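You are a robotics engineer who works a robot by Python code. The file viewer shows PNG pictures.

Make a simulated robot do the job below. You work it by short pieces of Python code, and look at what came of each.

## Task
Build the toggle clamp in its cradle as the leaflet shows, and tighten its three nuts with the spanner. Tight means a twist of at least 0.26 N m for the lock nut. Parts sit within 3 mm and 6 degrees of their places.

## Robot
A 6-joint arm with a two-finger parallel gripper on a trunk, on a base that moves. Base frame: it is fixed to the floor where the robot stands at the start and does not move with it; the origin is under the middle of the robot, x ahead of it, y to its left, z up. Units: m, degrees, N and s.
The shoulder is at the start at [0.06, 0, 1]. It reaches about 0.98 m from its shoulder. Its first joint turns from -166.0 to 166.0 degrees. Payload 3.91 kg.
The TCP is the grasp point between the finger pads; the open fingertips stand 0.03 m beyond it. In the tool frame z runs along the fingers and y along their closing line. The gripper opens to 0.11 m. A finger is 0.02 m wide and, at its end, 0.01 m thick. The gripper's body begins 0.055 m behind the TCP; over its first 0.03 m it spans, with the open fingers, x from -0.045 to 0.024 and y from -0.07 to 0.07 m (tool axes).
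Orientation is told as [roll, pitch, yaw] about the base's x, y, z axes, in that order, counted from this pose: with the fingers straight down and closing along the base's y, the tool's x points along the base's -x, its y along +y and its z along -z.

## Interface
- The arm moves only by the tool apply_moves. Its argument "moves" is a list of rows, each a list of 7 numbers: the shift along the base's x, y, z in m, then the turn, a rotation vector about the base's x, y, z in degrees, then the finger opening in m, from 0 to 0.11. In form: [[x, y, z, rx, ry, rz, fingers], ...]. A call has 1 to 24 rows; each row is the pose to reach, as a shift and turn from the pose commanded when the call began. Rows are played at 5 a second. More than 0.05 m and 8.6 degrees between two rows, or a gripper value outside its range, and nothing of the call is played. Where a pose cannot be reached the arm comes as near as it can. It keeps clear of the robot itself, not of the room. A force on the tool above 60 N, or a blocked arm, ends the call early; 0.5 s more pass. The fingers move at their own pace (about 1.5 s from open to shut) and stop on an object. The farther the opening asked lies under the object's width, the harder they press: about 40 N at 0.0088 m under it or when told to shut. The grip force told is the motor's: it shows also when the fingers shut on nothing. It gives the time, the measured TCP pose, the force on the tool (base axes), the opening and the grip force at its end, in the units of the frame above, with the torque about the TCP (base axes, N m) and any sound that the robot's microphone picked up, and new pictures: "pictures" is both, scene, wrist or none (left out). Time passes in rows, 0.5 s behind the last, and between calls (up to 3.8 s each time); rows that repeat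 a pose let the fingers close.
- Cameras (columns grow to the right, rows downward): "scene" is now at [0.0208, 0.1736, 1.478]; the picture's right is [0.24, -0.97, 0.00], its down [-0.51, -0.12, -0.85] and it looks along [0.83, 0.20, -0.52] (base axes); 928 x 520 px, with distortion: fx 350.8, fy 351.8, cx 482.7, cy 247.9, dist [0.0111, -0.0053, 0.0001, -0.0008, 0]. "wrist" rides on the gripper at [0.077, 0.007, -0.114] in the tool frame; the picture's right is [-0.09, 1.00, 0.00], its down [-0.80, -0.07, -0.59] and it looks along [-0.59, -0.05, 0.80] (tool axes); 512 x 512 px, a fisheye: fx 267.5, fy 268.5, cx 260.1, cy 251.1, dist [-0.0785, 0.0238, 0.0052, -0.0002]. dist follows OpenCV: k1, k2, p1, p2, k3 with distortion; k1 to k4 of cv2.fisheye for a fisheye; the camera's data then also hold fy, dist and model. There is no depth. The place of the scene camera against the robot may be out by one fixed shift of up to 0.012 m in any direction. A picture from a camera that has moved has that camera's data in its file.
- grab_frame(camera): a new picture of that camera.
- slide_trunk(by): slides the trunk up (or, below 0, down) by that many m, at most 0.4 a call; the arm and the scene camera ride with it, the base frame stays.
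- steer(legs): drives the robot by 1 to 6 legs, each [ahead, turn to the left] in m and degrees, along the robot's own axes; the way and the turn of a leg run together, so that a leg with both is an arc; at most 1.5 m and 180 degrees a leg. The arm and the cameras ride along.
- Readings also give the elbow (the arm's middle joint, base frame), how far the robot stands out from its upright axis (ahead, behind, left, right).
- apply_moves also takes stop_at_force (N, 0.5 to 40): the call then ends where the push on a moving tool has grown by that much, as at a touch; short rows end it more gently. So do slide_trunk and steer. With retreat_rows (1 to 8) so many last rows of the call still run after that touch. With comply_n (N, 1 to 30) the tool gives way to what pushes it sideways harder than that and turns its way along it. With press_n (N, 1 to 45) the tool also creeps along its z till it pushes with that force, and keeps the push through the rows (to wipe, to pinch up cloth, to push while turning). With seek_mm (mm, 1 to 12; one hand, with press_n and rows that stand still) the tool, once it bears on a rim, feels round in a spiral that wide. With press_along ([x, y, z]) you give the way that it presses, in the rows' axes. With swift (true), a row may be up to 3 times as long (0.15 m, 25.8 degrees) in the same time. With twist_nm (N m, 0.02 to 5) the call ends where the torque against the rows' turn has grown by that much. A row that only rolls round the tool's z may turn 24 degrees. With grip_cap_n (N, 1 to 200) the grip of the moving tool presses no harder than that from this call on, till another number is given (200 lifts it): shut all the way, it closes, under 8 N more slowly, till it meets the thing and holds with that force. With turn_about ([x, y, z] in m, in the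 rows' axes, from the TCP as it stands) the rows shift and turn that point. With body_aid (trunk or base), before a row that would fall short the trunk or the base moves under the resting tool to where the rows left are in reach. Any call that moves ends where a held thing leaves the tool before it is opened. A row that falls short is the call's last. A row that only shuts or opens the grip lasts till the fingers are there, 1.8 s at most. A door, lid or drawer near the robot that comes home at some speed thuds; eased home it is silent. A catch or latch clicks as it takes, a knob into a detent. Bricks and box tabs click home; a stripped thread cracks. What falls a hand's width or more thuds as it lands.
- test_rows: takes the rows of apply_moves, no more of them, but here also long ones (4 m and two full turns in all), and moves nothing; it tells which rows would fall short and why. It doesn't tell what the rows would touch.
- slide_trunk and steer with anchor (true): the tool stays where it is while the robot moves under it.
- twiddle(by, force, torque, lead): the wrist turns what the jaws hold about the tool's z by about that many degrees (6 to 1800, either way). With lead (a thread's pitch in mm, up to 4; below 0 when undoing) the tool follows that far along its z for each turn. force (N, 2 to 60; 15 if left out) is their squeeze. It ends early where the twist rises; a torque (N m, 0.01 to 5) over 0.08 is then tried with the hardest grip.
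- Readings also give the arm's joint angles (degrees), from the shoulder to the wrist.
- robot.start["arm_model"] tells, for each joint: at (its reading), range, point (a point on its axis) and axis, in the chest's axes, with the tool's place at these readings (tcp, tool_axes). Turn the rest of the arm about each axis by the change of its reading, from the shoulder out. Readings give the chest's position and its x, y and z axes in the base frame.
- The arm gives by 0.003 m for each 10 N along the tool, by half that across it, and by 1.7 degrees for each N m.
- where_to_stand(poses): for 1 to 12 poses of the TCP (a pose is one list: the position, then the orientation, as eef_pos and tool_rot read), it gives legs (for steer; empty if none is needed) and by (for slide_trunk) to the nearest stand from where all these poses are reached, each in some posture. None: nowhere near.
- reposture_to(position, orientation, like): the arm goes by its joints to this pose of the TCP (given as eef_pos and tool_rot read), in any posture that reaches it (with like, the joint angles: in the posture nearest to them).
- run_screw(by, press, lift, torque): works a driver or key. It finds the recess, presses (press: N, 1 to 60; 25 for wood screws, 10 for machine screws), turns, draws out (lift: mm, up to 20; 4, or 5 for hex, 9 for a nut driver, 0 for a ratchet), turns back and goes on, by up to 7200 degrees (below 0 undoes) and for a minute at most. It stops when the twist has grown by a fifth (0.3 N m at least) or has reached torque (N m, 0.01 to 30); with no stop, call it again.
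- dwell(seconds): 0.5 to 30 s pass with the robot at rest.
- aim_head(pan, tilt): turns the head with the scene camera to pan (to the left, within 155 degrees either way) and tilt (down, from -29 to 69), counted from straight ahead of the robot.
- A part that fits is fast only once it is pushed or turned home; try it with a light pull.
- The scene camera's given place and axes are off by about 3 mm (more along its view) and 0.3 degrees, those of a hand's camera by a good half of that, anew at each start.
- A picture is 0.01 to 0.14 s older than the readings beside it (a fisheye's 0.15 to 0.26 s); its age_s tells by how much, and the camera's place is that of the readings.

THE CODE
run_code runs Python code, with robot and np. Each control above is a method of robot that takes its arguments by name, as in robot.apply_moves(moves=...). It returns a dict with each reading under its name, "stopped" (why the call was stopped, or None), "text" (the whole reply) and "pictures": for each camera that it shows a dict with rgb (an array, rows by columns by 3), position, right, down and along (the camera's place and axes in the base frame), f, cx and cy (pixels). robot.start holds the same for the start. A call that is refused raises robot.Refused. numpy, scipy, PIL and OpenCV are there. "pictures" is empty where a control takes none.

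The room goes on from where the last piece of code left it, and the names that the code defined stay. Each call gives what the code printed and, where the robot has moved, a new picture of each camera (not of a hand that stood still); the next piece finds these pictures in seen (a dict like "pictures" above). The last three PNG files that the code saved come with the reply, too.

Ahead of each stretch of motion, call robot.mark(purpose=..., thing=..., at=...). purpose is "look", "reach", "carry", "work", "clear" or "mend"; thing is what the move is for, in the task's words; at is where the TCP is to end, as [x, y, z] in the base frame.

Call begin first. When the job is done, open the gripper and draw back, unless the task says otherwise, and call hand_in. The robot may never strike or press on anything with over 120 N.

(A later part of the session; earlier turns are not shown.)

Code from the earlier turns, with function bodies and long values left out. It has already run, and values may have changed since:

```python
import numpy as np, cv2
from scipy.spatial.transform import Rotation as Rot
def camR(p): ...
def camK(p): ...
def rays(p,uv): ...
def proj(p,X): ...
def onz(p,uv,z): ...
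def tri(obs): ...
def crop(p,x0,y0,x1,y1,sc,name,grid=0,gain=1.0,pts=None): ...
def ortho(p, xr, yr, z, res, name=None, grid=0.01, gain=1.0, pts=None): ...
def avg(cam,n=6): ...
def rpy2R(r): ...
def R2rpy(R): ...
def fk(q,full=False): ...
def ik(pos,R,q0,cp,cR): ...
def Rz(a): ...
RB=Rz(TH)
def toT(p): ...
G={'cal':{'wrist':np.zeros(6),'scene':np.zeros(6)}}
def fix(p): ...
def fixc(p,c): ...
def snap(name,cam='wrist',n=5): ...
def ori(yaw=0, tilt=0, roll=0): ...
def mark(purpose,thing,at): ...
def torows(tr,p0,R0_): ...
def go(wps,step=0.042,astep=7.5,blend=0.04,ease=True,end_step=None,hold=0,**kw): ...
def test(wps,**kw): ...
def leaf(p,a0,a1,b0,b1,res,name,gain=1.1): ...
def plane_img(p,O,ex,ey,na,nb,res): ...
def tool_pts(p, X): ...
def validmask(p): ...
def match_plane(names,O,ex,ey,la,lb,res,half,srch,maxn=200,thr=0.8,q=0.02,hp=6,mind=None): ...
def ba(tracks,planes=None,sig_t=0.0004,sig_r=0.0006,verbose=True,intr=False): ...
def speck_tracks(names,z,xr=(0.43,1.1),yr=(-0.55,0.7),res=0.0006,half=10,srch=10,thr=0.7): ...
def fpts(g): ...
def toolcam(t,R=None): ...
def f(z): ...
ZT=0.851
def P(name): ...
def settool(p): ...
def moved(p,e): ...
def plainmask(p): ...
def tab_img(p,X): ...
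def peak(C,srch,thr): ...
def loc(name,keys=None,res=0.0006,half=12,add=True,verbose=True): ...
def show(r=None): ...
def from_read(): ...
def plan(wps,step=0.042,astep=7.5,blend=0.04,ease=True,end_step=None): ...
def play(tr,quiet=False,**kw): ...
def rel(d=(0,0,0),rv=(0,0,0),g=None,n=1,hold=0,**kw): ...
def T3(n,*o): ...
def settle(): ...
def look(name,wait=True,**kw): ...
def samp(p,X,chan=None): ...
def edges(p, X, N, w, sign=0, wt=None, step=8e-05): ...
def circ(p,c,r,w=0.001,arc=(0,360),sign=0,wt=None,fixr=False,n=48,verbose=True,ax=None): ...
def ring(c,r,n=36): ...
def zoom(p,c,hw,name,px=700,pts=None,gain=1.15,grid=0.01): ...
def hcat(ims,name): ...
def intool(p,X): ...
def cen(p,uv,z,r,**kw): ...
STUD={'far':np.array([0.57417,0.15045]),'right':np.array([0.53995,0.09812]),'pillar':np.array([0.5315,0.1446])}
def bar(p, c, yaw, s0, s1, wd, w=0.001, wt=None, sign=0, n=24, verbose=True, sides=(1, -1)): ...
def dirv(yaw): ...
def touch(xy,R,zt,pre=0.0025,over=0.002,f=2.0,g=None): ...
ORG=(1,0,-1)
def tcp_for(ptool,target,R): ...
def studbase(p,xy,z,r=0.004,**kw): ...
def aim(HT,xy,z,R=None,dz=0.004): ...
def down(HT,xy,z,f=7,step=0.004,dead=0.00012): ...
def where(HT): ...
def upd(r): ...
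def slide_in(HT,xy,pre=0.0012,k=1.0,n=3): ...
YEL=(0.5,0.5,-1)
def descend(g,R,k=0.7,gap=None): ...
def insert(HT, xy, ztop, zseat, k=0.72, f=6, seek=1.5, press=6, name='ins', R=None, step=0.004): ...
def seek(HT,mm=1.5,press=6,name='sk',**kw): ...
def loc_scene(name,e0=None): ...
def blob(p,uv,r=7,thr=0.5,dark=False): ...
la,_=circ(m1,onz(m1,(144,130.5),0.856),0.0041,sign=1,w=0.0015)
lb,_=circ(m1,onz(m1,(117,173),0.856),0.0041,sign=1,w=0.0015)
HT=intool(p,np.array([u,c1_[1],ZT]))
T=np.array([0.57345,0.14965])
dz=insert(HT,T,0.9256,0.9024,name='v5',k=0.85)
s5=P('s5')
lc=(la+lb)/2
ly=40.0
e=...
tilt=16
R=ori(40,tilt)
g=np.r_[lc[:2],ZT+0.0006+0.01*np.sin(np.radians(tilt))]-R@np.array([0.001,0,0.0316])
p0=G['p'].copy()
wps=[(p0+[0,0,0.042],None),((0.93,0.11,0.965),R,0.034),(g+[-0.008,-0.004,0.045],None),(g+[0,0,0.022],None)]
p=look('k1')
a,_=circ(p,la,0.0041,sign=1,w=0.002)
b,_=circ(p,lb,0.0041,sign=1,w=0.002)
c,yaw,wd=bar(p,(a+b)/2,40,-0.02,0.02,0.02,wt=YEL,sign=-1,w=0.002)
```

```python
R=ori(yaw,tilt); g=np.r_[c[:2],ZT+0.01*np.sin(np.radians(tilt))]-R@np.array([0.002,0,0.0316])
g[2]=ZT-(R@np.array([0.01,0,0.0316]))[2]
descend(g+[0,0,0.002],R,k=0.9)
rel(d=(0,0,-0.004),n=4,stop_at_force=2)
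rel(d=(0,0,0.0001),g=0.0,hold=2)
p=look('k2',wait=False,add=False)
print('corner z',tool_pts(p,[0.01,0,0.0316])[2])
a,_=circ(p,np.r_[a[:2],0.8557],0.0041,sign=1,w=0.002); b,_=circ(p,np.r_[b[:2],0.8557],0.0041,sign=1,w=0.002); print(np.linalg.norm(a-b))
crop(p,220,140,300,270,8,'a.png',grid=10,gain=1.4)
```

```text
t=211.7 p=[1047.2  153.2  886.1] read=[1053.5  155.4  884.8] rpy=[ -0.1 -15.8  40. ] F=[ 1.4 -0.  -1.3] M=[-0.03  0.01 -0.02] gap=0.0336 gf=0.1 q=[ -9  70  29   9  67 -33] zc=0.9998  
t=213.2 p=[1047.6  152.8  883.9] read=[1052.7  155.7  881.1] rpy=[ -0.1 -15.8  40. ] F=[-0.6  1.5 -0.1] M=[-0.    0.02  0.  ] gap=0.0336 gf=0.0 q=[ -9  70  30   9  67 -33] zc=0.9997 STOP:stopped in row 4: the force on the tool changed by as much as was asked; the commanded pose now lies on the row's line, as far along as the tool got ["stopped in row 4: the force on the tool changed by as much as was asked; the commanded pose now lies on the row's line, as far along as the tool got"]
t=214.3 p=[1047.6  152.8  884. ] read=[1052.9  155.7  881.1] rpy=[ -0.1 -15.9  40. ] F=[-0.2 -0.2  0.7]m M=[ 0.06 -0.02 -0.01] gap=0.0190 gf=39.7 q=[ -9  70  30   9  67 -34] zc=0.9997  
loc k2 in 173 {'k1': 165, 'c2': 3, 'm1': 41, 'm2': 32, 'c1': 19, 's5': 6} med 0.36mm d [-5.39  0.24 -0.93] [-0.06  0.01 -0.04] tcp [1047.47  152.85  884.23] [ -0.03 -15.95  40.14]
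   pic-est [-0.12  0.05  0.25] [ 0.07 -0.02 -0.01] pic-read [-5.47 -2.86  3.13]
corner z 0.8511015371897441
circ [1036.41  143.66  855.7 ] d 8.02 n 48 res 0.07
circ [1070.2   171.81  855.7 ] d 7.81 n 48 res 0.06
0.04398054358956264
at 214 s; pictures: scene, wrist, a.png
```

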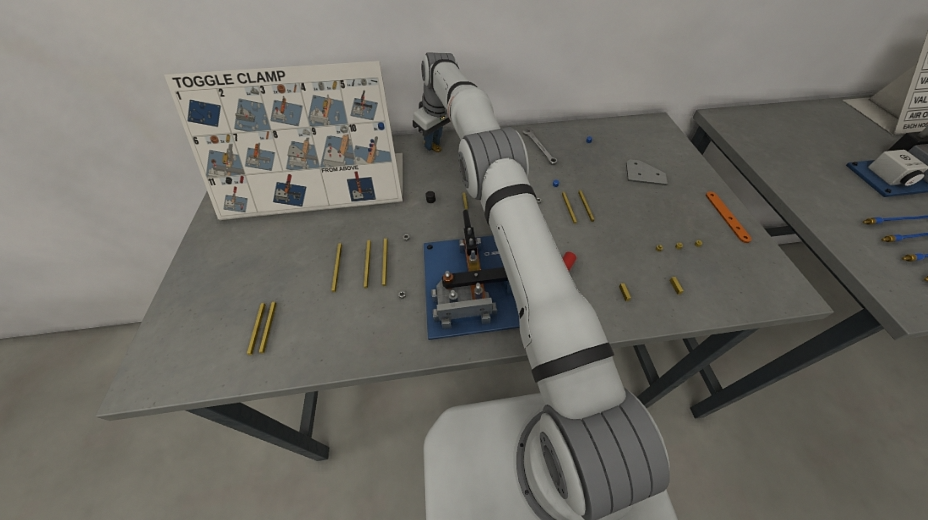

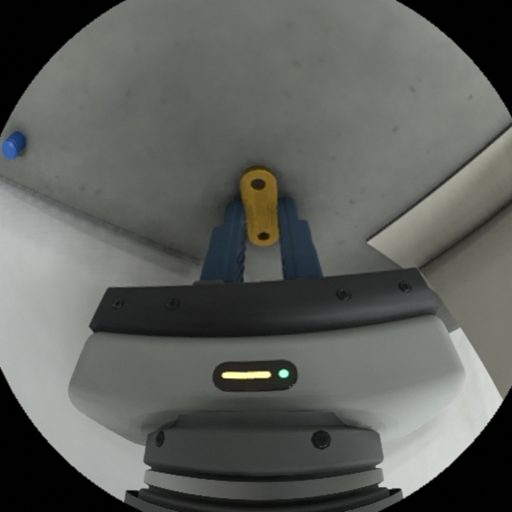

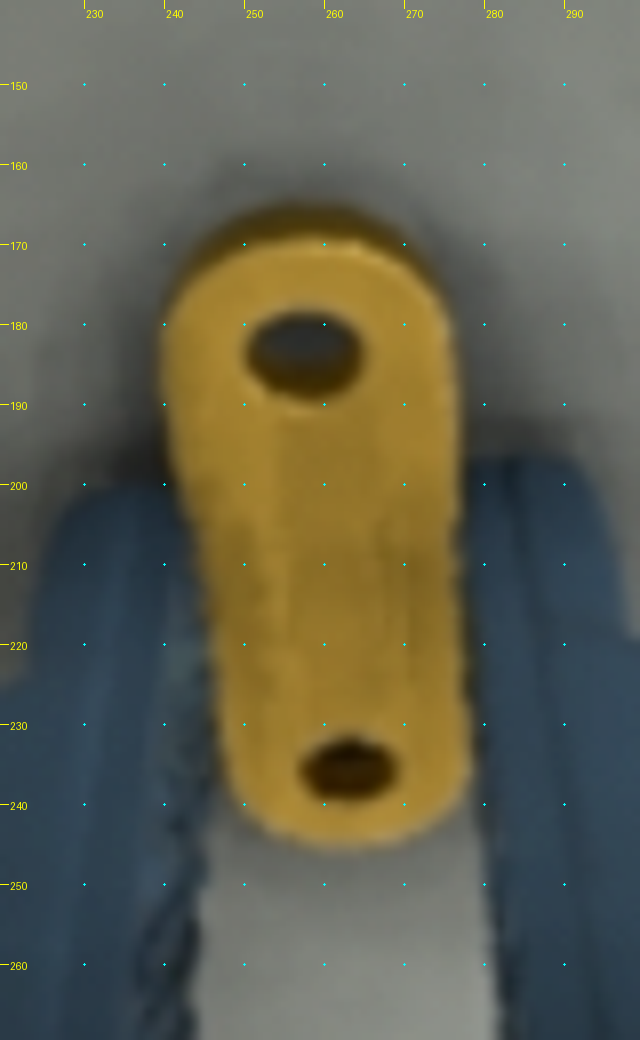

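```python
HT=intool(p,np.r_[b[:2],ZT]); HA=intool(p,np.r_[a[:2],ZT]); ly=np.degrees(np.arctan2(*(b-a)[1::-1])); print(HT*1e3,HA*1e3,ly)
R=Rz(0.0-ly)@G['R']; PIN1=np.array([0.6172,0.0978]); t=tcp_for(HT,np.r_[PIN1,0.928],R)
p0=G['p'].copy()
wps=[(p0+[-0.008,-0.004,0.04],None),((0.93,0.11,0.97),None),(t+[0.03,0,0.02],R),(t+[0,0,0.013],None),(t,None)]
test(wps+[(t-[0,0,0.028],None)])
mark("carry","the second link",t-[0,0,0.026])
go(wps,blend=0.03,end_step=0.004,astep=8.3)
p=look('k3')
print(where(HT)*1e3,where(HA)*1e3)
circ(p,where(HA)+[0,0,0.0047],0.0041,w=0.001); circ(p,where(HT)+[0,0,0.0047],0.0041,w=0.001)
circ(p,np.r_[STUD['right'],0.9256],0.0031,w=0.0007); circ(p,np.r_[STUD['pillar'],0.9256],0.0031,w=0.0007); ap,_=circ(p,(0.5735,0.0977,0.9064),0.003,sign=-1,w=0.001)
crop(p,200,100,330,290,6,'a.png',grid=10,gain=1.3)
```

```text
[-19.3337  -0.139   40.089 ] [22.9531  0.115  28.0037] 39.79859425461645
rows 16 ik err 0.0000 end [-20.  -1. 143. -14.  23.  32.] min [-20.  -5.  35. -14.  23. -39.] max [ -7.  66. 143.  11.  66.  32.]
every row is in reach
t=218.6 p=[587.6  97.8 961.2] read=[594.1 100.6 956.9] rpy=[  0.2 -15.8   0.2] F=[-0.5 -1.  -0.7] M=[-0.01 -0.02  0.  ] gap=0.0186 gf=40.5 q=[-20  -3 140 -11  28  28] zc=0.9997  
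t=219.1 p=[587.6  97.8 961.2] read=[594.  100.5 957. ] rpy=[  0.2 -15.8   0.2] F=[ 0.   0.1 -0.2]m M=[ 0.   -0.02  0.  ] gap=0.0186 gf=39.5 q=[-20  -3 140 -11  28  28] zc=0.9997  
loc k3 in 694 {'cr1': 209, 't3': 218, 'w3': 95, 'h3': 122, 'l3': 57, 's5': 80} med 0.45mm d [-1.13 -0.54 -0.09] [ 0.13 -0.04 -0.13] tcp [590.71  98.18 960.21] [  0.27 -15.99   0.17]
   pic-est [ 3.11  0.39 -1.02] [ 0.29 -0.04 -0.09] pic-read [-3.29 -2.37  3.21]
[620.3368  98.3145 926.9973] [576.3563  98.3838 926.968 ]
circ [576.17  98.36 931.67] d 7.91 n 48 res 0.10
circ [620.12  98.34 931.7 ] d 7.72 n 48 res 0.05
circ [539.23  97.99 925.6 ] d 6.35 n 36 res 0.16
circ [531.3 144.4 925.6] d 5.81 n 48 res 0.08
circ [573.3   98.23 906.4 ] d 5.86 n 43 res 0.05
at 219 s; pictures: scene, wrist, a.png
```

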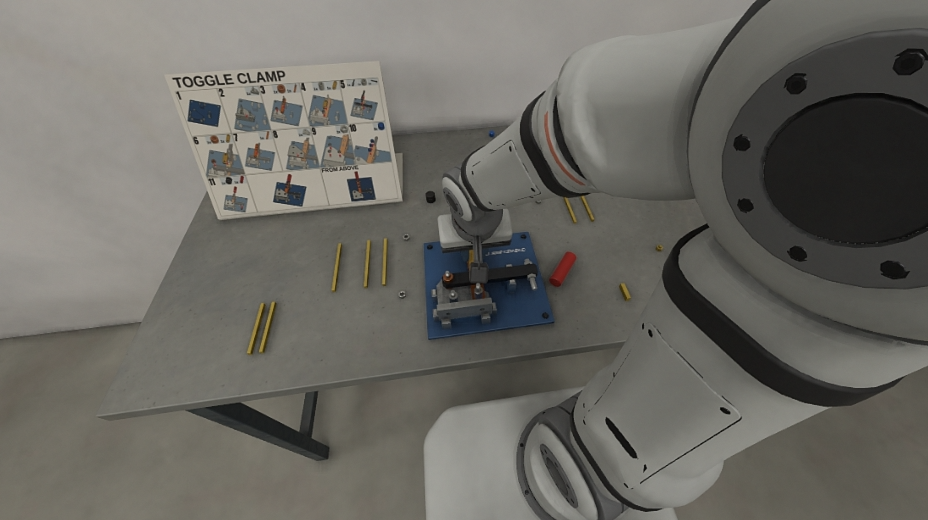

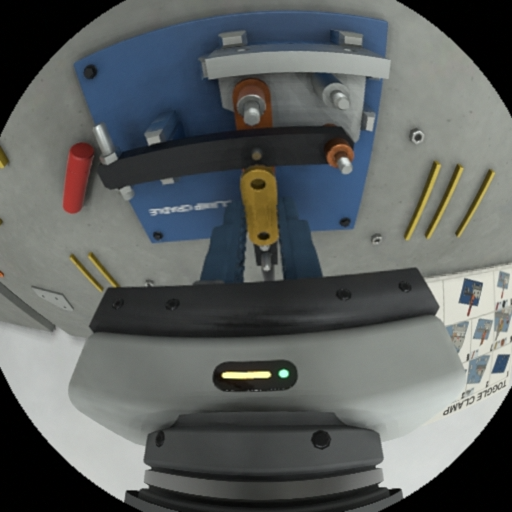

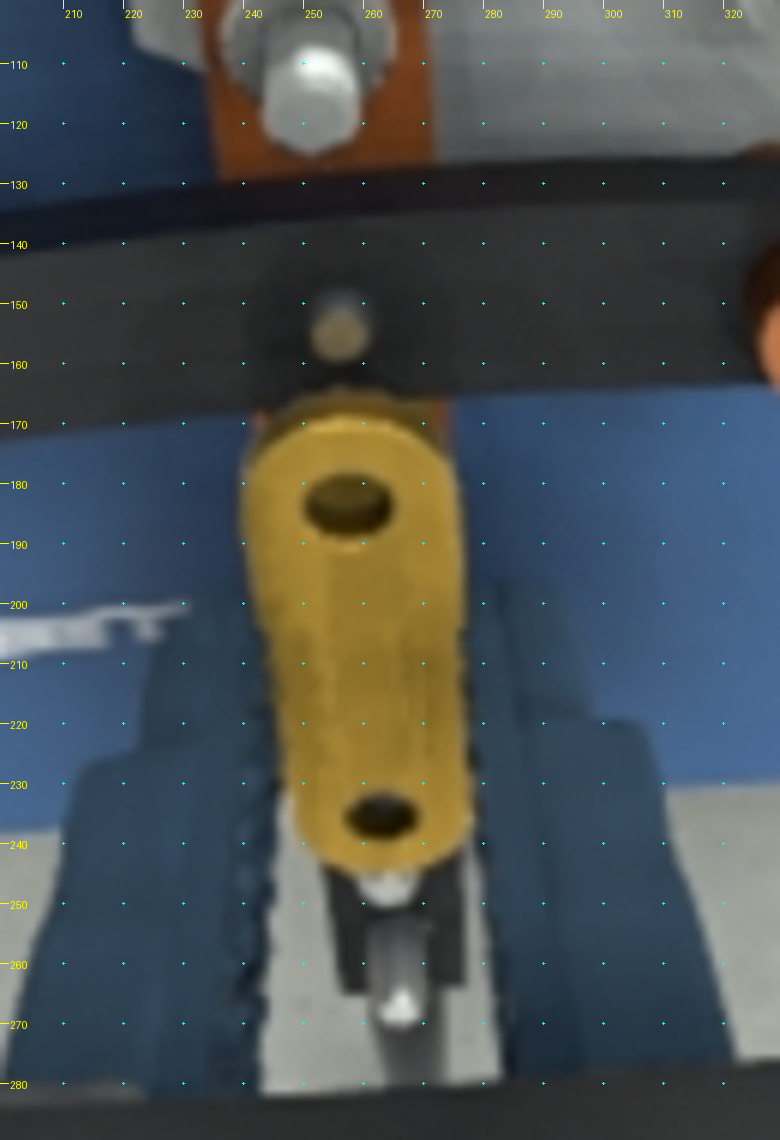

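```python
T=np.array([0.6172,0.0981]); e=T-where(HT)[:2]
rel(d=np.r_[e*0.9,-0.003],n=2)
p=look('k4',add=False); print(where(HT)*1e3,where(HA)*1e3)
dz=insert(HT,T,0.921,0.9022,name='k5',k=0.85); print(dz,where(HA)*1e3)
```

```text
t=219.7 p=[587.9  98.  957.2] read=[590.   99.6 957. ] rpy=[  0.2 -15.8   0.2] F=[-1.   0.3 -0.3] M=[-0.    0.03  0.04] gap=0.0186 gf=40.1 q=[-20  -3 141 -11  28  29] zc=0.9997  
t=220.2 p=[587.9  98.  957.2] read=[590.   99.6 956.8] rpy=[  0.2 -15.8   0.2] F=[ 0.1  0.1 -0.6]m M=[ 0.   -0.02  0.03] gap=0.0186 gf=40.0 q=[-20  -3 141 -11  28  29] zc=0.9997  
loc k4 in 657 {'cr1': 204, 't3': 224, 'w3': 89, 'h3': 115, 'l3': 49, 's5': 70} med 0.46mm d [-1.14 -1.14  0.18] [ 0.17 -0.02 -0.17] tcp [588.05  97.55 958.45] [  0.27 -15.97   0.17]
   pic-est [ 0.17 -0.43  1.24] [-0.    0.02 -0.  ] pic-read [-1.98 -2.02  1.65]
[617.6736  97.6883 925.2296] [573.6931  97.7584 925.2119]
corr [-0.47  0.41]
t=222.4 p=[588.8  98.3 933.7] read=[590.8 100.3 932. ] rpy=[  0.1 -15.8   0.2] F=[-0.1 -0.6 -0.1] M=[-0.01 -0.07 -0.02] gap=0.0187 gf=39.8 q=[-20   0 142 -13  23  31] zc=0.9997 STOP:stopped in row 7: the force on the tool changed by as much as was asked; the commanded pose now lies on the row's line, as far along as the tool got ["stopped in row 7: the force on the tool changed by as much as was asked; the commanded pose now lies on the row's line, as far along as the tool got"]
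t=222.9 p=[588.8  98.3 933.7] read=[590.8 100.3 932. ] rpy=[  0.1 -15.8   0.2] F=[ 0.1 -0.1  1. ]m M=[-0.03  0.01 -0.01] gap=0.0187 gf=40.7 q=[-20   0 142 -13  23  31] zc=0.9997  
loc k5 in 488 {'cr1': 162, 't3': 159, 'w3': 71, 'h3': 94, 'l3': 47, 's5': 17} med 0.42mm d [-0.83 -1.65 -1.94] [ 0.12 -0.03 -0.14] tcp [588.02  98.15 935.16] [  0.25 -15.99   0.16]
   pic-est [-0.78 -0.12  1.51] [ 0.07 -0.02  0.01] pic-read [-2.76 -2.14  3.16]
at [617.65  98.26 901.95]
-0.00024803738592726887 [573.67    98.3413 901.921 ]
at 223 s; pictures: scene, wrist
```

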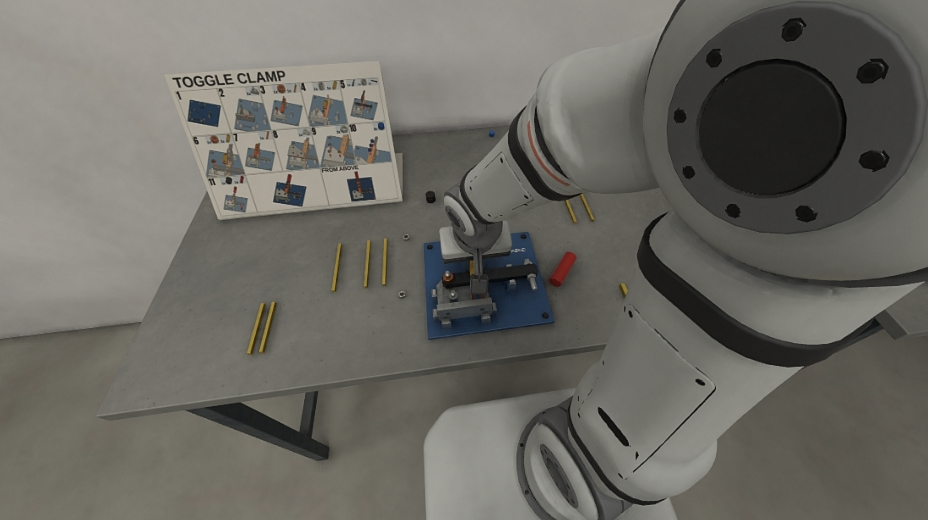

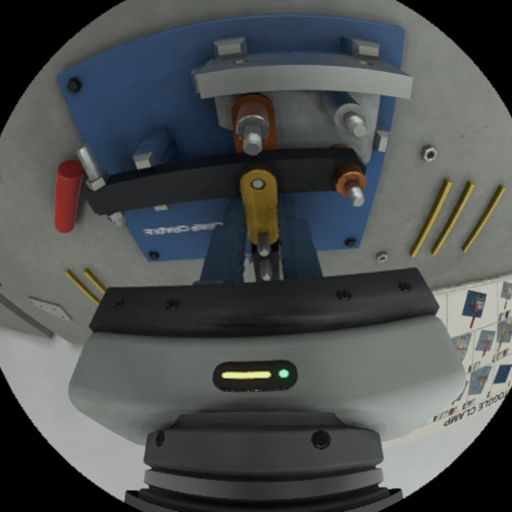

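```python
l1=P('l1')
Hs=[circ(l1,onz(l1,uv,0.856),0.0041,sign=1,w=0.002)[0] for uv in [(83.5,245),(52.5,167),(43,134),(35.5,104)]]
print([round(np.linalg.norm(h-Hs[0])*1e3,1) for h in Hs]); sy=np.degrees(np.arctan2(*(Hs[3]-Hs[0])[1::-1])); print(sy)
sy=sy-360 if sy>0 else sy
g=Hs[0]+0.070*dirv(sy); g[2]=0.883
mark("clear","the second link",G['p']+[0,0,0.04])
rel(g=0.028)
p0=G['p'].copy()
wps=[(p0+[0,0,0.042],None),((0.63,-0.2,0.985),ori(-90),0.038),(g+[0,0,0.07],ori(sy)),(g+[0,0,0.024],None)]
test(wps)
mark("reach","the upper handle strap",g)
go(wps,blend=0.03,end_step=0.005,astep=8.3)
p=look('u1')
ortho(p,(0.59,0.78),(-0.56,-0.45),0.856,0.00018,'a.png')
```

```text
circ [ 751.53 -505.1   856.  ] d 8.04 n 48 res 0.04
circ [ 673.93 -504.76  856.  ] d 8.11 n 48 res 0.05
circ [ 644.03 -504.77  856.  ] d 8.12 n 48 res 0.05
circ [ 616.24 -504.62  856.  ] d 8.22 n 48 res 0.05
[np.float64(0.0), np.float64(77.6), np.float64(107.5), np.float64(135.3)]
179.79914949735374
t=223.4 p=[588.   98.1 935.2] read=[590.8 100.4 931.8] rpy=[  0.1 -15.8   0.2] F=[0.  0.1 0.5]m M=[-0.03 -0.04  0.03] gap=0.0276 gf=0.2 q=[-20   0 142 -13  23  31] zc=0.9997  
rows 29 ik err 0.0000 end [ 50.  46.  72.   0.  62. 130.] min [-20.  -6.  71. -11.  27.  27.] max [ 50.  46. 142.   0.  66. 130.]
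would fall short: row 22, 23, 24 (row 22: joint 6 at its end (1 is at the shoulder); short by 0.008 m and 62.0 degrees; another posture of the arm reaches the last pose; with body_aid the robot looks for a place from which the rows are in reach)
t=230.1 p=[ 681.5 -504.9  907. ] read=[ 684.7 -500.7  903.3] rpy=[ -0.5   0.  179.8] F=[ 0.2  0.2 -0.6] M=[-0.03 -0.01 -0.01] gap=0.0377 gf=0.0 q=[ 50  46  72   0  62 130] zc=0.9998  
t=230.6 p=[ 681.5 -504.9  907. ] read=[ 684.6 -500.5  903.6] rpy=[ -0.5   0.  179.8] F=[-0.4  0.   0.1]m M=[-0.01 -0.01  0.01] gap=0.0377 gf=0.1 q=[ 50  46  72   0  62 130] zc=0.9997  
loc u1 in 194 {'w1': 63, 'w2': 43, 'l1': 110, 'h1': 33, 's5': 2} med 0.43mm d [-1.7   2.28  0.1 ] [-0.15 -0.05  0.05] tcp [ 683.58 -500.84  907.37] [ -0.25  -0.01 179.88]
   pic-est [2.06 4.01 0.37] [0.25 0.01 0.08] pic-read [-1.02 -0.31  3.77]
at 231 s; pictures: scene, wrist, a.png
```

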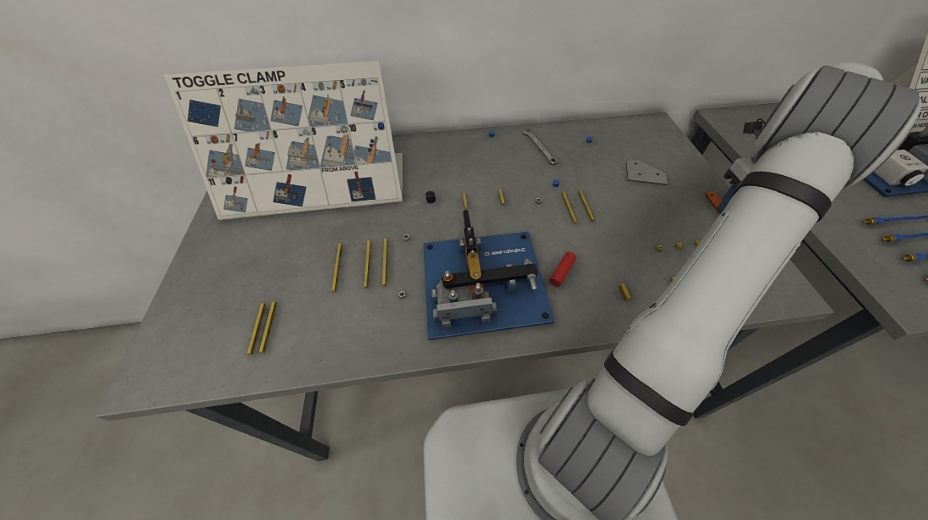

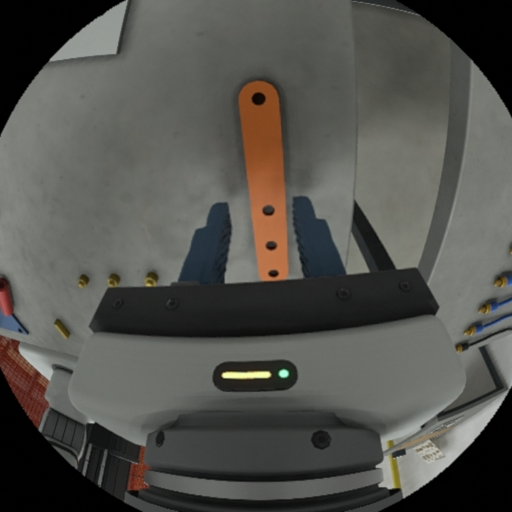

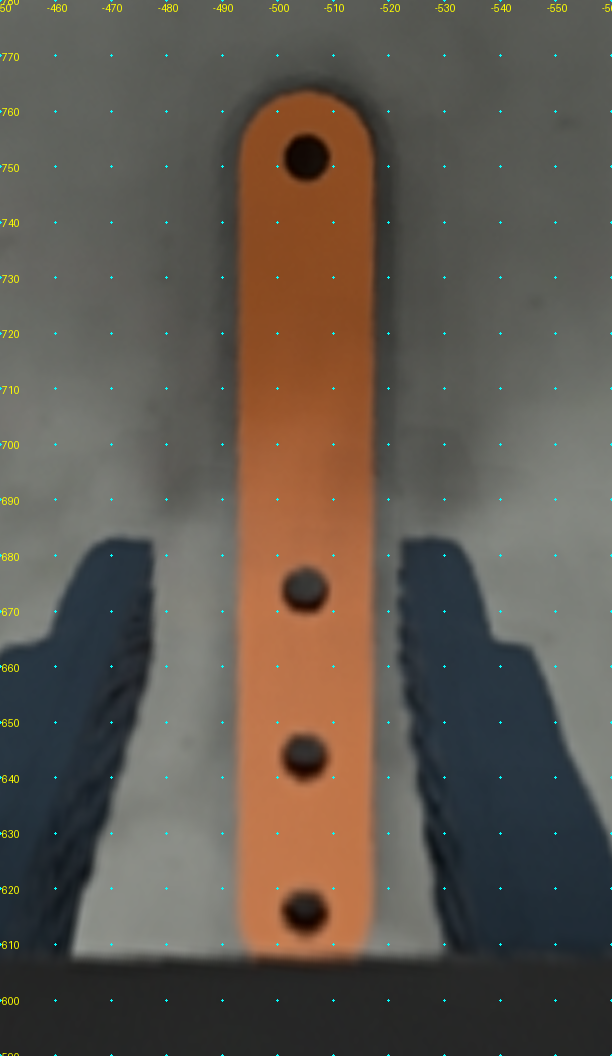

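```python
def torows(tr,p0,R0_):
    out=[]; prev=np.zeros(3)
    for p,R,g in tr:
        v=Rot.from_matrix(R@R0_.T).as_rotvec(degrees=True); a=np.linalg.norm(v)
        if a>1e-6:
            alt=v*(a-360)/a
            if np.linalg.norm(alt-prev)<np.linalg.norm(v-prev): v=alt
        prev=v; out.append([float(x) for x in np.r_[RB@(p-p0),RB@v,np.clip(g,0,0.11)]])
    return out
h,_=circ(p,Hs[0],0.0041,sign=1); c,yaw,wd=bar(p,h,179.8,0.0,0.13,0.024,wt=ORG,sign=-1)
g=c+0.070*dirv(yaw); g[2]=0.8829
descend(g,ori(yaw),k=0.7)
rel(g=0.0,hold=2)
p=look('u2',wait=False,add=False)
h,_=circ(p,h,0.0041,sign=1,w=0.002); c,sy,wd=bar(p,h,179.8,0.0,0.055,0.024,wt=ORG,sign=-1)
h1_,_=circ(p,c+0.078*dirv(sy),0.0041,sign=1); h2_,_=circ(p,c+0.108*dirv(sy),0.0041,sign=1)
sy=np.degrees(np.arctan2(*(h2_-h)[1::-1])); print(sy)
HT=intool(p,np.r_[h[:2],ZT]); H3=intool(p,np.r_[(h+0.136*dirv(sy))[:2],ZT]); print(HT*1e3,H3*1e3)
```

```text
circ [ 751.67 -505.16  856.  ] d 8.24 n 48 res 0.06
bar [ 751.67 -505.11  856.  ] yaw 179.89 w 24.10 n 48 res 0.03
t=231.9 p=[ 682.2 -503.7  882.9] read=[ 681.  -505.3  879.2] rpy=[  0.1   0.  179.8] F=[ 0.1 -0.7  2.5] M=[ 0.04 -0.02 -0.02] gap=0.0375 gf=0.1 q=[ 50  48  73   0  59 130] zc=0.9998  
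t=233.1 p=[ 682.2 -503.7  882.9] read=[ 681.2 -505.2  879.3] rpy=[  0.    0.  179.8] F=[-0.   0.6  2.9]m M=[ 0.07  0.03 -0.04] gap=0.0230 gf=40.0 q=[ 50  48  73   0  59 130] zc=0.9998  
loc u2 in 293 {'u1': 283, 'w1': 15, 'l1': 79, 'h1': 6, 'w2': 3} med 0.35mm d [-2.1   0.52 -0.01] [-0.07 -0.12 -0.02] tcp [ 681.64 -504.42  883.59] [  0.18  -0.01 179.89]
   pic-est [-0.6  -0.68  0.69] [-0.18  0.01 -0.01] pic-read [0.48 0.8  4.29]
circ [ 751.62 -504.71  856.  ] d 8.27 n 48 res 0.03
bar [ 751.62 -504.7   856.  ] yaw 179.88 w 24.16 n 48 res 0.03
circ [ 673.74 -504.55  856.  ] d 8.28 n 48 res 0.06
circ [ 643.87 -504.5   856.  ] d 8.25 n 48 res 0.04
179.88673046453707
[69.9863  0.052  32.5796] [-66.0137   0.0515  32.5966]
at 233 s; pictures: scene, wrist
```

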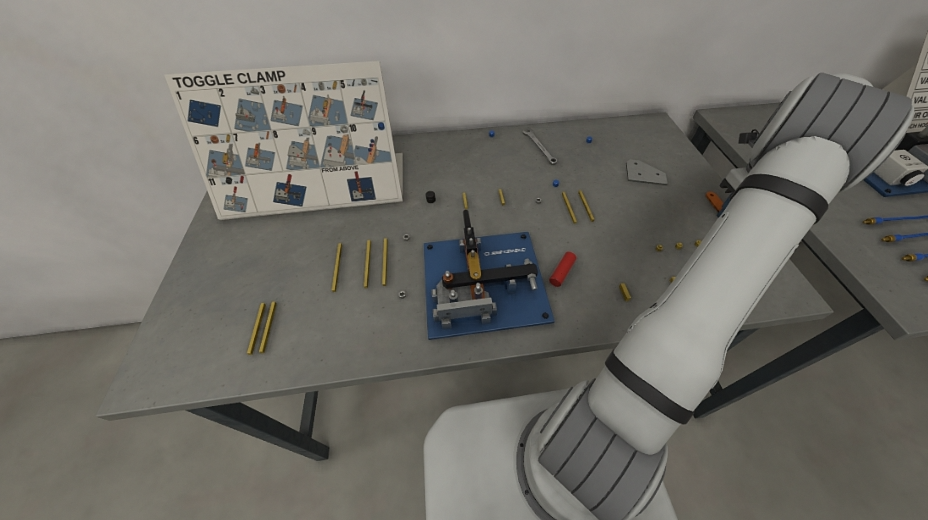

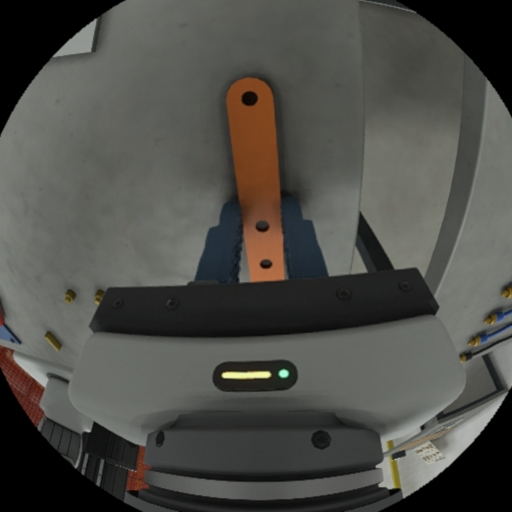

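```python
HT[2]=H3[2]=0.0317
k5=P('k5')
for u in (0.6172,0.6472,0.6752): circ(k5,(u,0.0981,0.921),0.003,w=0.001,arc=(-100,100),fixr=True)
circ(k5,np.r_[STUD['right'],0.9256],0.0031,w=0.0007)
Rg=G['R'].copy(); R=Rz(0.0-sy+360)@Rg; t=tcp_for(HT,np.r_[STUD['right'],0.9325],R)
p0=G['p'].copy()
wps=[(p0+[0,0,0.075],None),((0.64,-0.2,0.985),Rz(90)@Rg),(t+[0,-0.03,0.018],R),(t+[0,0,0.012],None),(t,None)]
mark("carry","the upper handle strap",t-[0,0,0.0255])
go(wps,blend=0.03,end_step=0.004,astep=8.3)
p=look('u3')
print(where(HT)*1e3,where(H3)*1e3)
h,_=circ(p,where(HT)+[0,0,0.005],0.0041,wt=ORG,sign=1); c,sy2,wd=bar(p,h,0,0.0,0.055,0.024,wt=ORG,sign=-1)
circ(p,np.r_[STUD['pillar'],0.9256],0.0031,w=0.0007)
crop(p,170,50,370,290,5,'a.png',grid=10,gain=1.2)
```

```text
circ [617.1   98.14 921.  ] d 6.00 n 48 res 0.09
circ [647.23  97.88 921.  ] d 6.00 n 48 res 0.09
circ [675.87  98.57 921.  ] d 6.00 n 27 res 0.07
circ [539.51  98.43 925.6 ] d 6.03 n 40 res 0.07
t=240.4 p=[609.2  97.9 964.2] read=[610.   96.9 959.4] rpy=[-0.2 -0.2  0.2] F=[-0.4 -0.9 -1.6] M=[-0.   -0.01 -0.02] gap=0.0230 gf=39.7 q=[-16   5 129   0  46  16] zc=0.9997  
t=240.9 p=[609.2  97.9 964.2] read=[610.2  96.8 959.4] rpy=[-0.2 -0.2  0.2] F=[ 0.   0.1 -1.6]m M=[ 0.04 -0.    0.02] gap=0.0230 gf=40.2 q=[-16   5 129   0  46  16] zc=0.9997  
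loc u3 in 816 {'h3': 426, 'l3': 165, 'cr1': 276, 'w3': 22, 's5': 5, 'b4': 1} med 0.35mm d [-0.61 -2.2   0.31] [ 0.02  0.01 -0.14] tcp [608.04  94.68 962.81] [-0.02 -0.21  0.06]
   pic-est [-1.14 -3.26 -1.4 ] [-0.21 -0.21  0.06] pic-read [-2.17 -2.1   3.41]
[538.1751  94.6502 930.8461] [674.1741  94.7897 931.3555]
circ [538.1   94.77 935.85] d 8.17 n 48 res 0.05
bar [538.1   94.79 935.85] yaw 0.15 w 24.50 n 48 res 0.06
circ [531.46 144.34 925.6 ] d 5.80 n 48 res 0.03
at 241 s; pictures: scene, wrist, a.png
```

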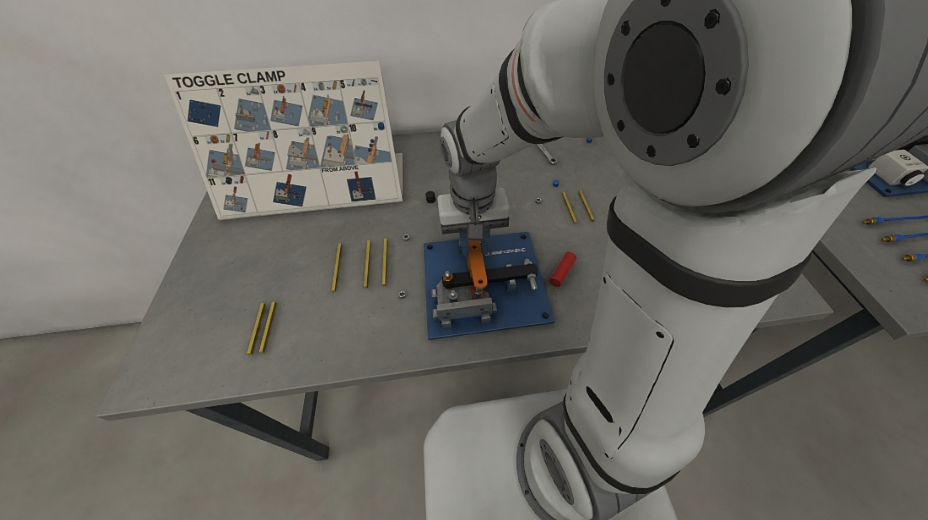

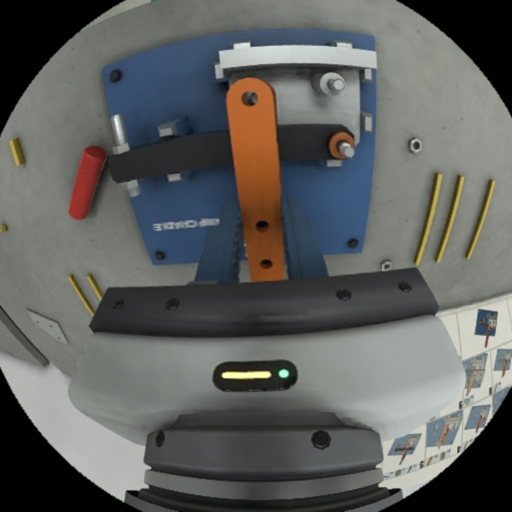

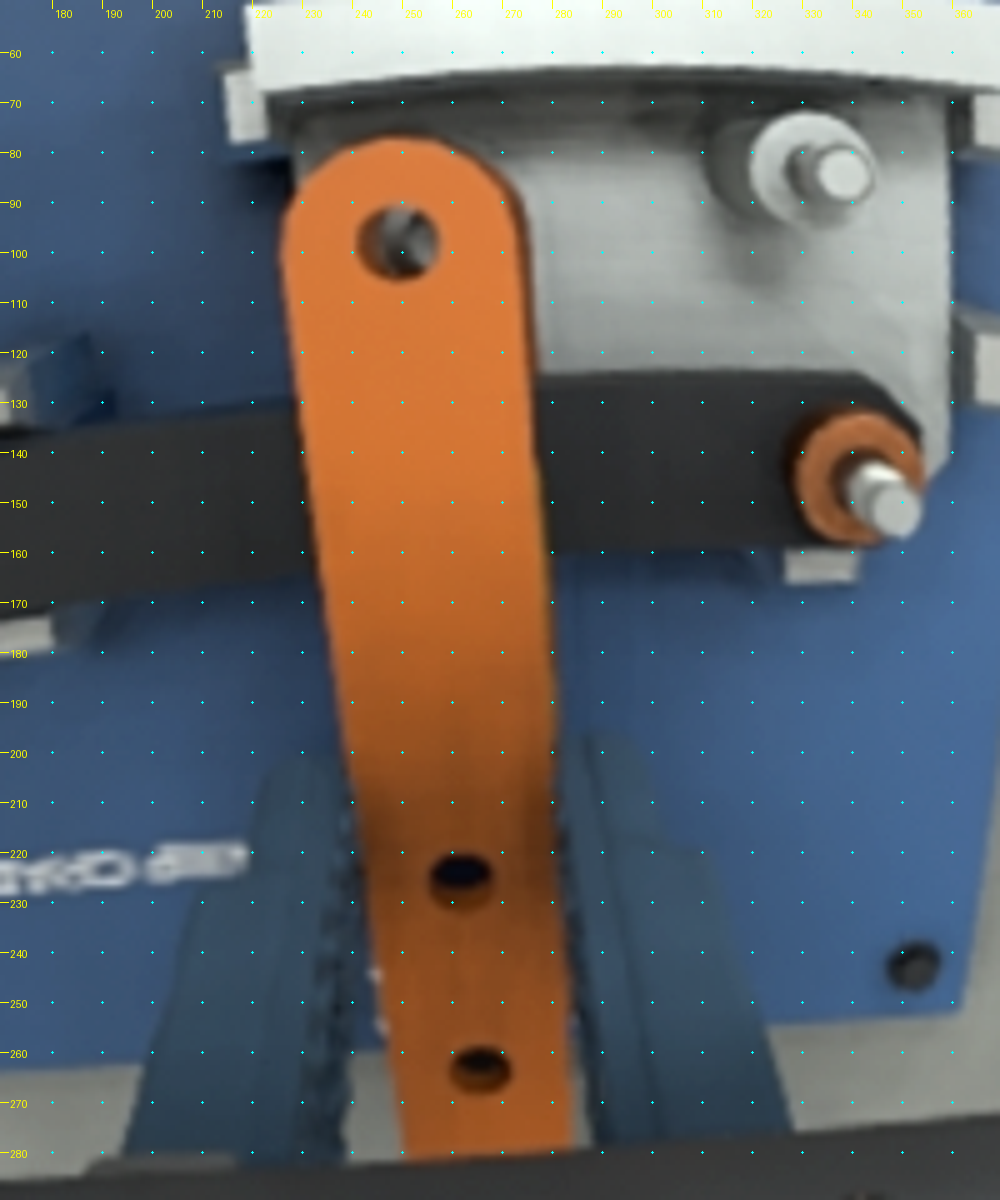

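```python
T=np.array([0.5392,0.0984]); e=T-where(HT)[:2]
rel(d=np.r_[e*0.8,-0.003]+[0,-0.0002,0],rv=(0,0,-0.2),n=2)
p=look('u4',add=False); print(where(HT)*1e3,where(H3)*1e3)
cs,_=circ(p,np.r_[T,0.9256],0.0029,w=0.0008); h,_=circ(p,where(HT)+[0,0,0.005],0.0041,wt=ORG,sign=1)
zoom(p,h,0.008,'a.png',pts=ring(h,0.0041),grid=0.002)
```

```text
t=241.6 p=[608.9  97.5 959.8] read=[611.1  99.3 957.3] rpy=[-0.2 -0.1 -0.4] F=[ 0.1  0.4 -0.6] M=[-0.01 -0.03 -0.02] gap=0.0230 gf=39.7 q=[-16   5 129   0  45  17] zc=0.9997  
t=242.1 p=[608.9  97.5 959.8] read=[610.9  99.1 957.5] rpy=[-0.1 -0.1 -0.4] F=[-0.2 -0.  -1.6]m M=[ 0.03 -0.01  0.02] gap=0.0230 gf=39.5 q=[-16   5 129   0  45  17] zc=0.9997  
loc u4 in 803 {'h3': 412, 'l3': 154, 'cr1': 284, 'w3': 23, 's5': 8} med 0.33mm d [-0.97 -2.32 -1.23] [ 0.01  0.05 -0.12] tcp [608.63  98.05 959.6 ] [-0.03 -0.23 -0.46]
   pic-est [-0.23  0.57 -0.21] [-0.01 -0.02 -0.32] pic-read [-2.29 -1.03  2.1 ]
[538.779   98.6413 927.6127] [674.7735  97.5537 928.1638]
circ [539.33  98.49 925.6 ] d 5.96 n 48 res 0.05
circ [538.65  98.78 932.61] d 8.13 n 48 res 0.03
at 242 s; pictures: scene, wrist, a.png
```

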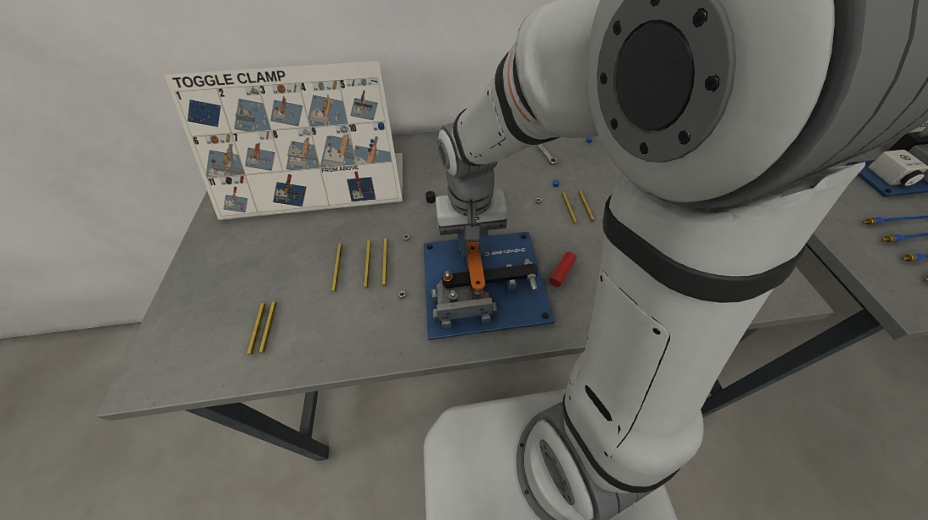

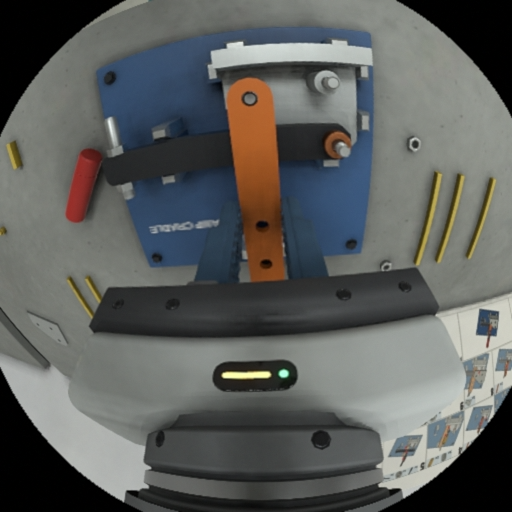

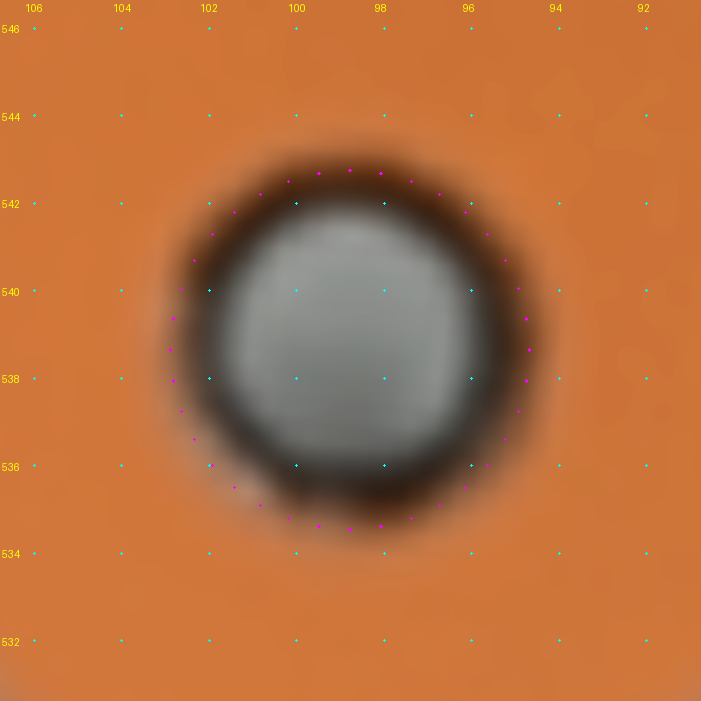

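```python
HT=intool(p,h-[0,0,0.005])
dz=insert(HT,(0.5393,0.0985),0.9256,0.907,name='u5'); print(dz,where(H3)*1e3)
```

```text
corr [ 0.65 -0.28]
t=243.8 p=[609.1  98.2 944. ] read=[611.4  99.2 941.9] rpy=[-0.1  0.1 -0.4] F=[-0.8  1.2 -0.8] M=[-0.03 -0.03  0.03] gap=0.0230 gf=40.3 q=[-16   7 130   0  43  16] zc=0.9996 STOP:stopped in row 6: the force on the tool changed by as much as was asked; the commanded pose now lies on the row's line, as far along as the tool got ["stopped in row 6: the force on the tool changed by as much as was asked; the commanded pose now lies on the row's line, as far along as the tool got"]
t=244.3 p=[609.1  98.2 944. ] read=[611.4  99.2 942.1] rpy=[-0.1  0.1 -0.4] F=[-0.  -0.1 -1.1]m M=[-0.   -0.01  0.03] gap=0.0230 gf=39.9 q=[-16   7 130   0  43  16] zc=0.9997  
loc u5 in 786 {'cr1': 276, 'h3': 413, 'l3': 157, 'w3': 17, 's5': 6} med 0.38mm d [ 0.2  -0.48 -1.38] [ 0.06 -0.09 -0.16] tcp [609.24  97.58 944.56] [ 0.03  0.05 -0.41]
   pic-est [ 0.13 -0.64  0.57] [0.06 0.08 0.05] pic-read [-2.15 -1.67  2.46]
at [539.09  98.28 912.93]
0.005925584259654171 [675.2205  97.1708 912.8081]
at 244 s; pictures: scene, wrist
```

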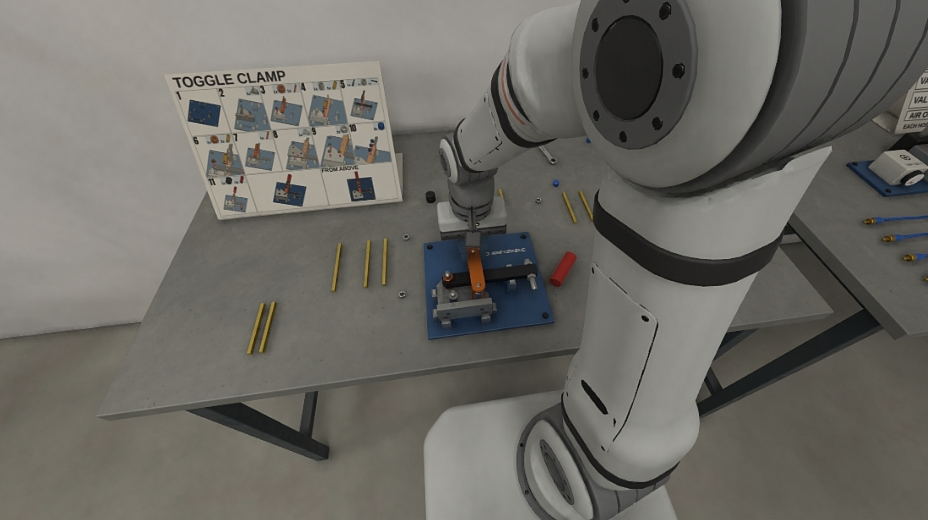

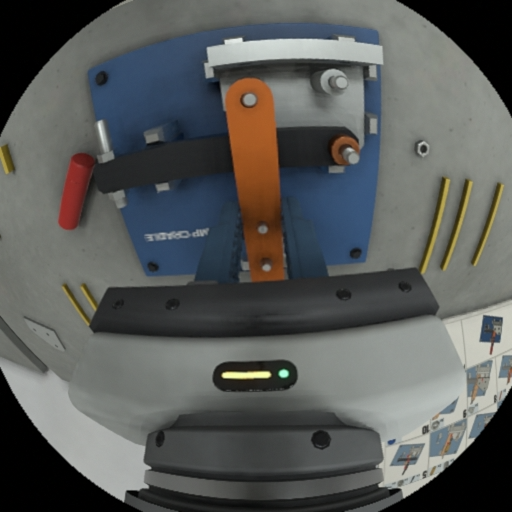

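```python
for n in ('u4','u5'):
    p=P(n); h=tool_pts(p,HT)+[0,0,0.005]; circ(p,h,0.0041,wt=ORG,sign=1); bar(p,h,-0.4,0.0,0.015,0.024,wt=ORG,sign=-1); bar(p,h,-0.4,0.035,0.055,0.024,wt=ORG,sign=-1)
p=P('u5'); circ(p,np.r_[T,0.9256],0.0029,w=0.0008)
hcat([crop(P(n),235,80,290,285,6,None,grid=10,gain=1.3) for n in('u4','u5')]+[zoom(p,(0.617,0.098,0.918),0.008,None,px=500,grid=0.002,gain=1.6)],'a.png')
hcat([zoom(p,(0.617,0.098,0.918),0.008,None,grid=0.002,gain=1.6),zoom(p,(0.647,0.098,0.918),0.008,None,grid=0.002,gain=1.6)],'b.png')
```

```text
circ [538.65  98.78 932.61] d 8.13 n 48 res 0.03
bar [538.65  98.63 932.61] yaw -0.71 w 23.91 n 48 res 0.03
bar [538.65  98.58 932.61] yaw -0.38 w 24.07 n 48 res 0.03
circ [539.85  97.74 917.93] d 8.68 n 48 res 0.04
bar [539.09  97.84 917.93] yaw -0.72 w 24.70 n 48 res 0.03
bar [539.09  97.58 917.93] yaw 0.15 w 24.45 n 48 res 0.06
circ [539.42  98.46 925.6 ] d 6.16 n 48 res 0.04
at 244 s; pictures: a.png, b.png
```

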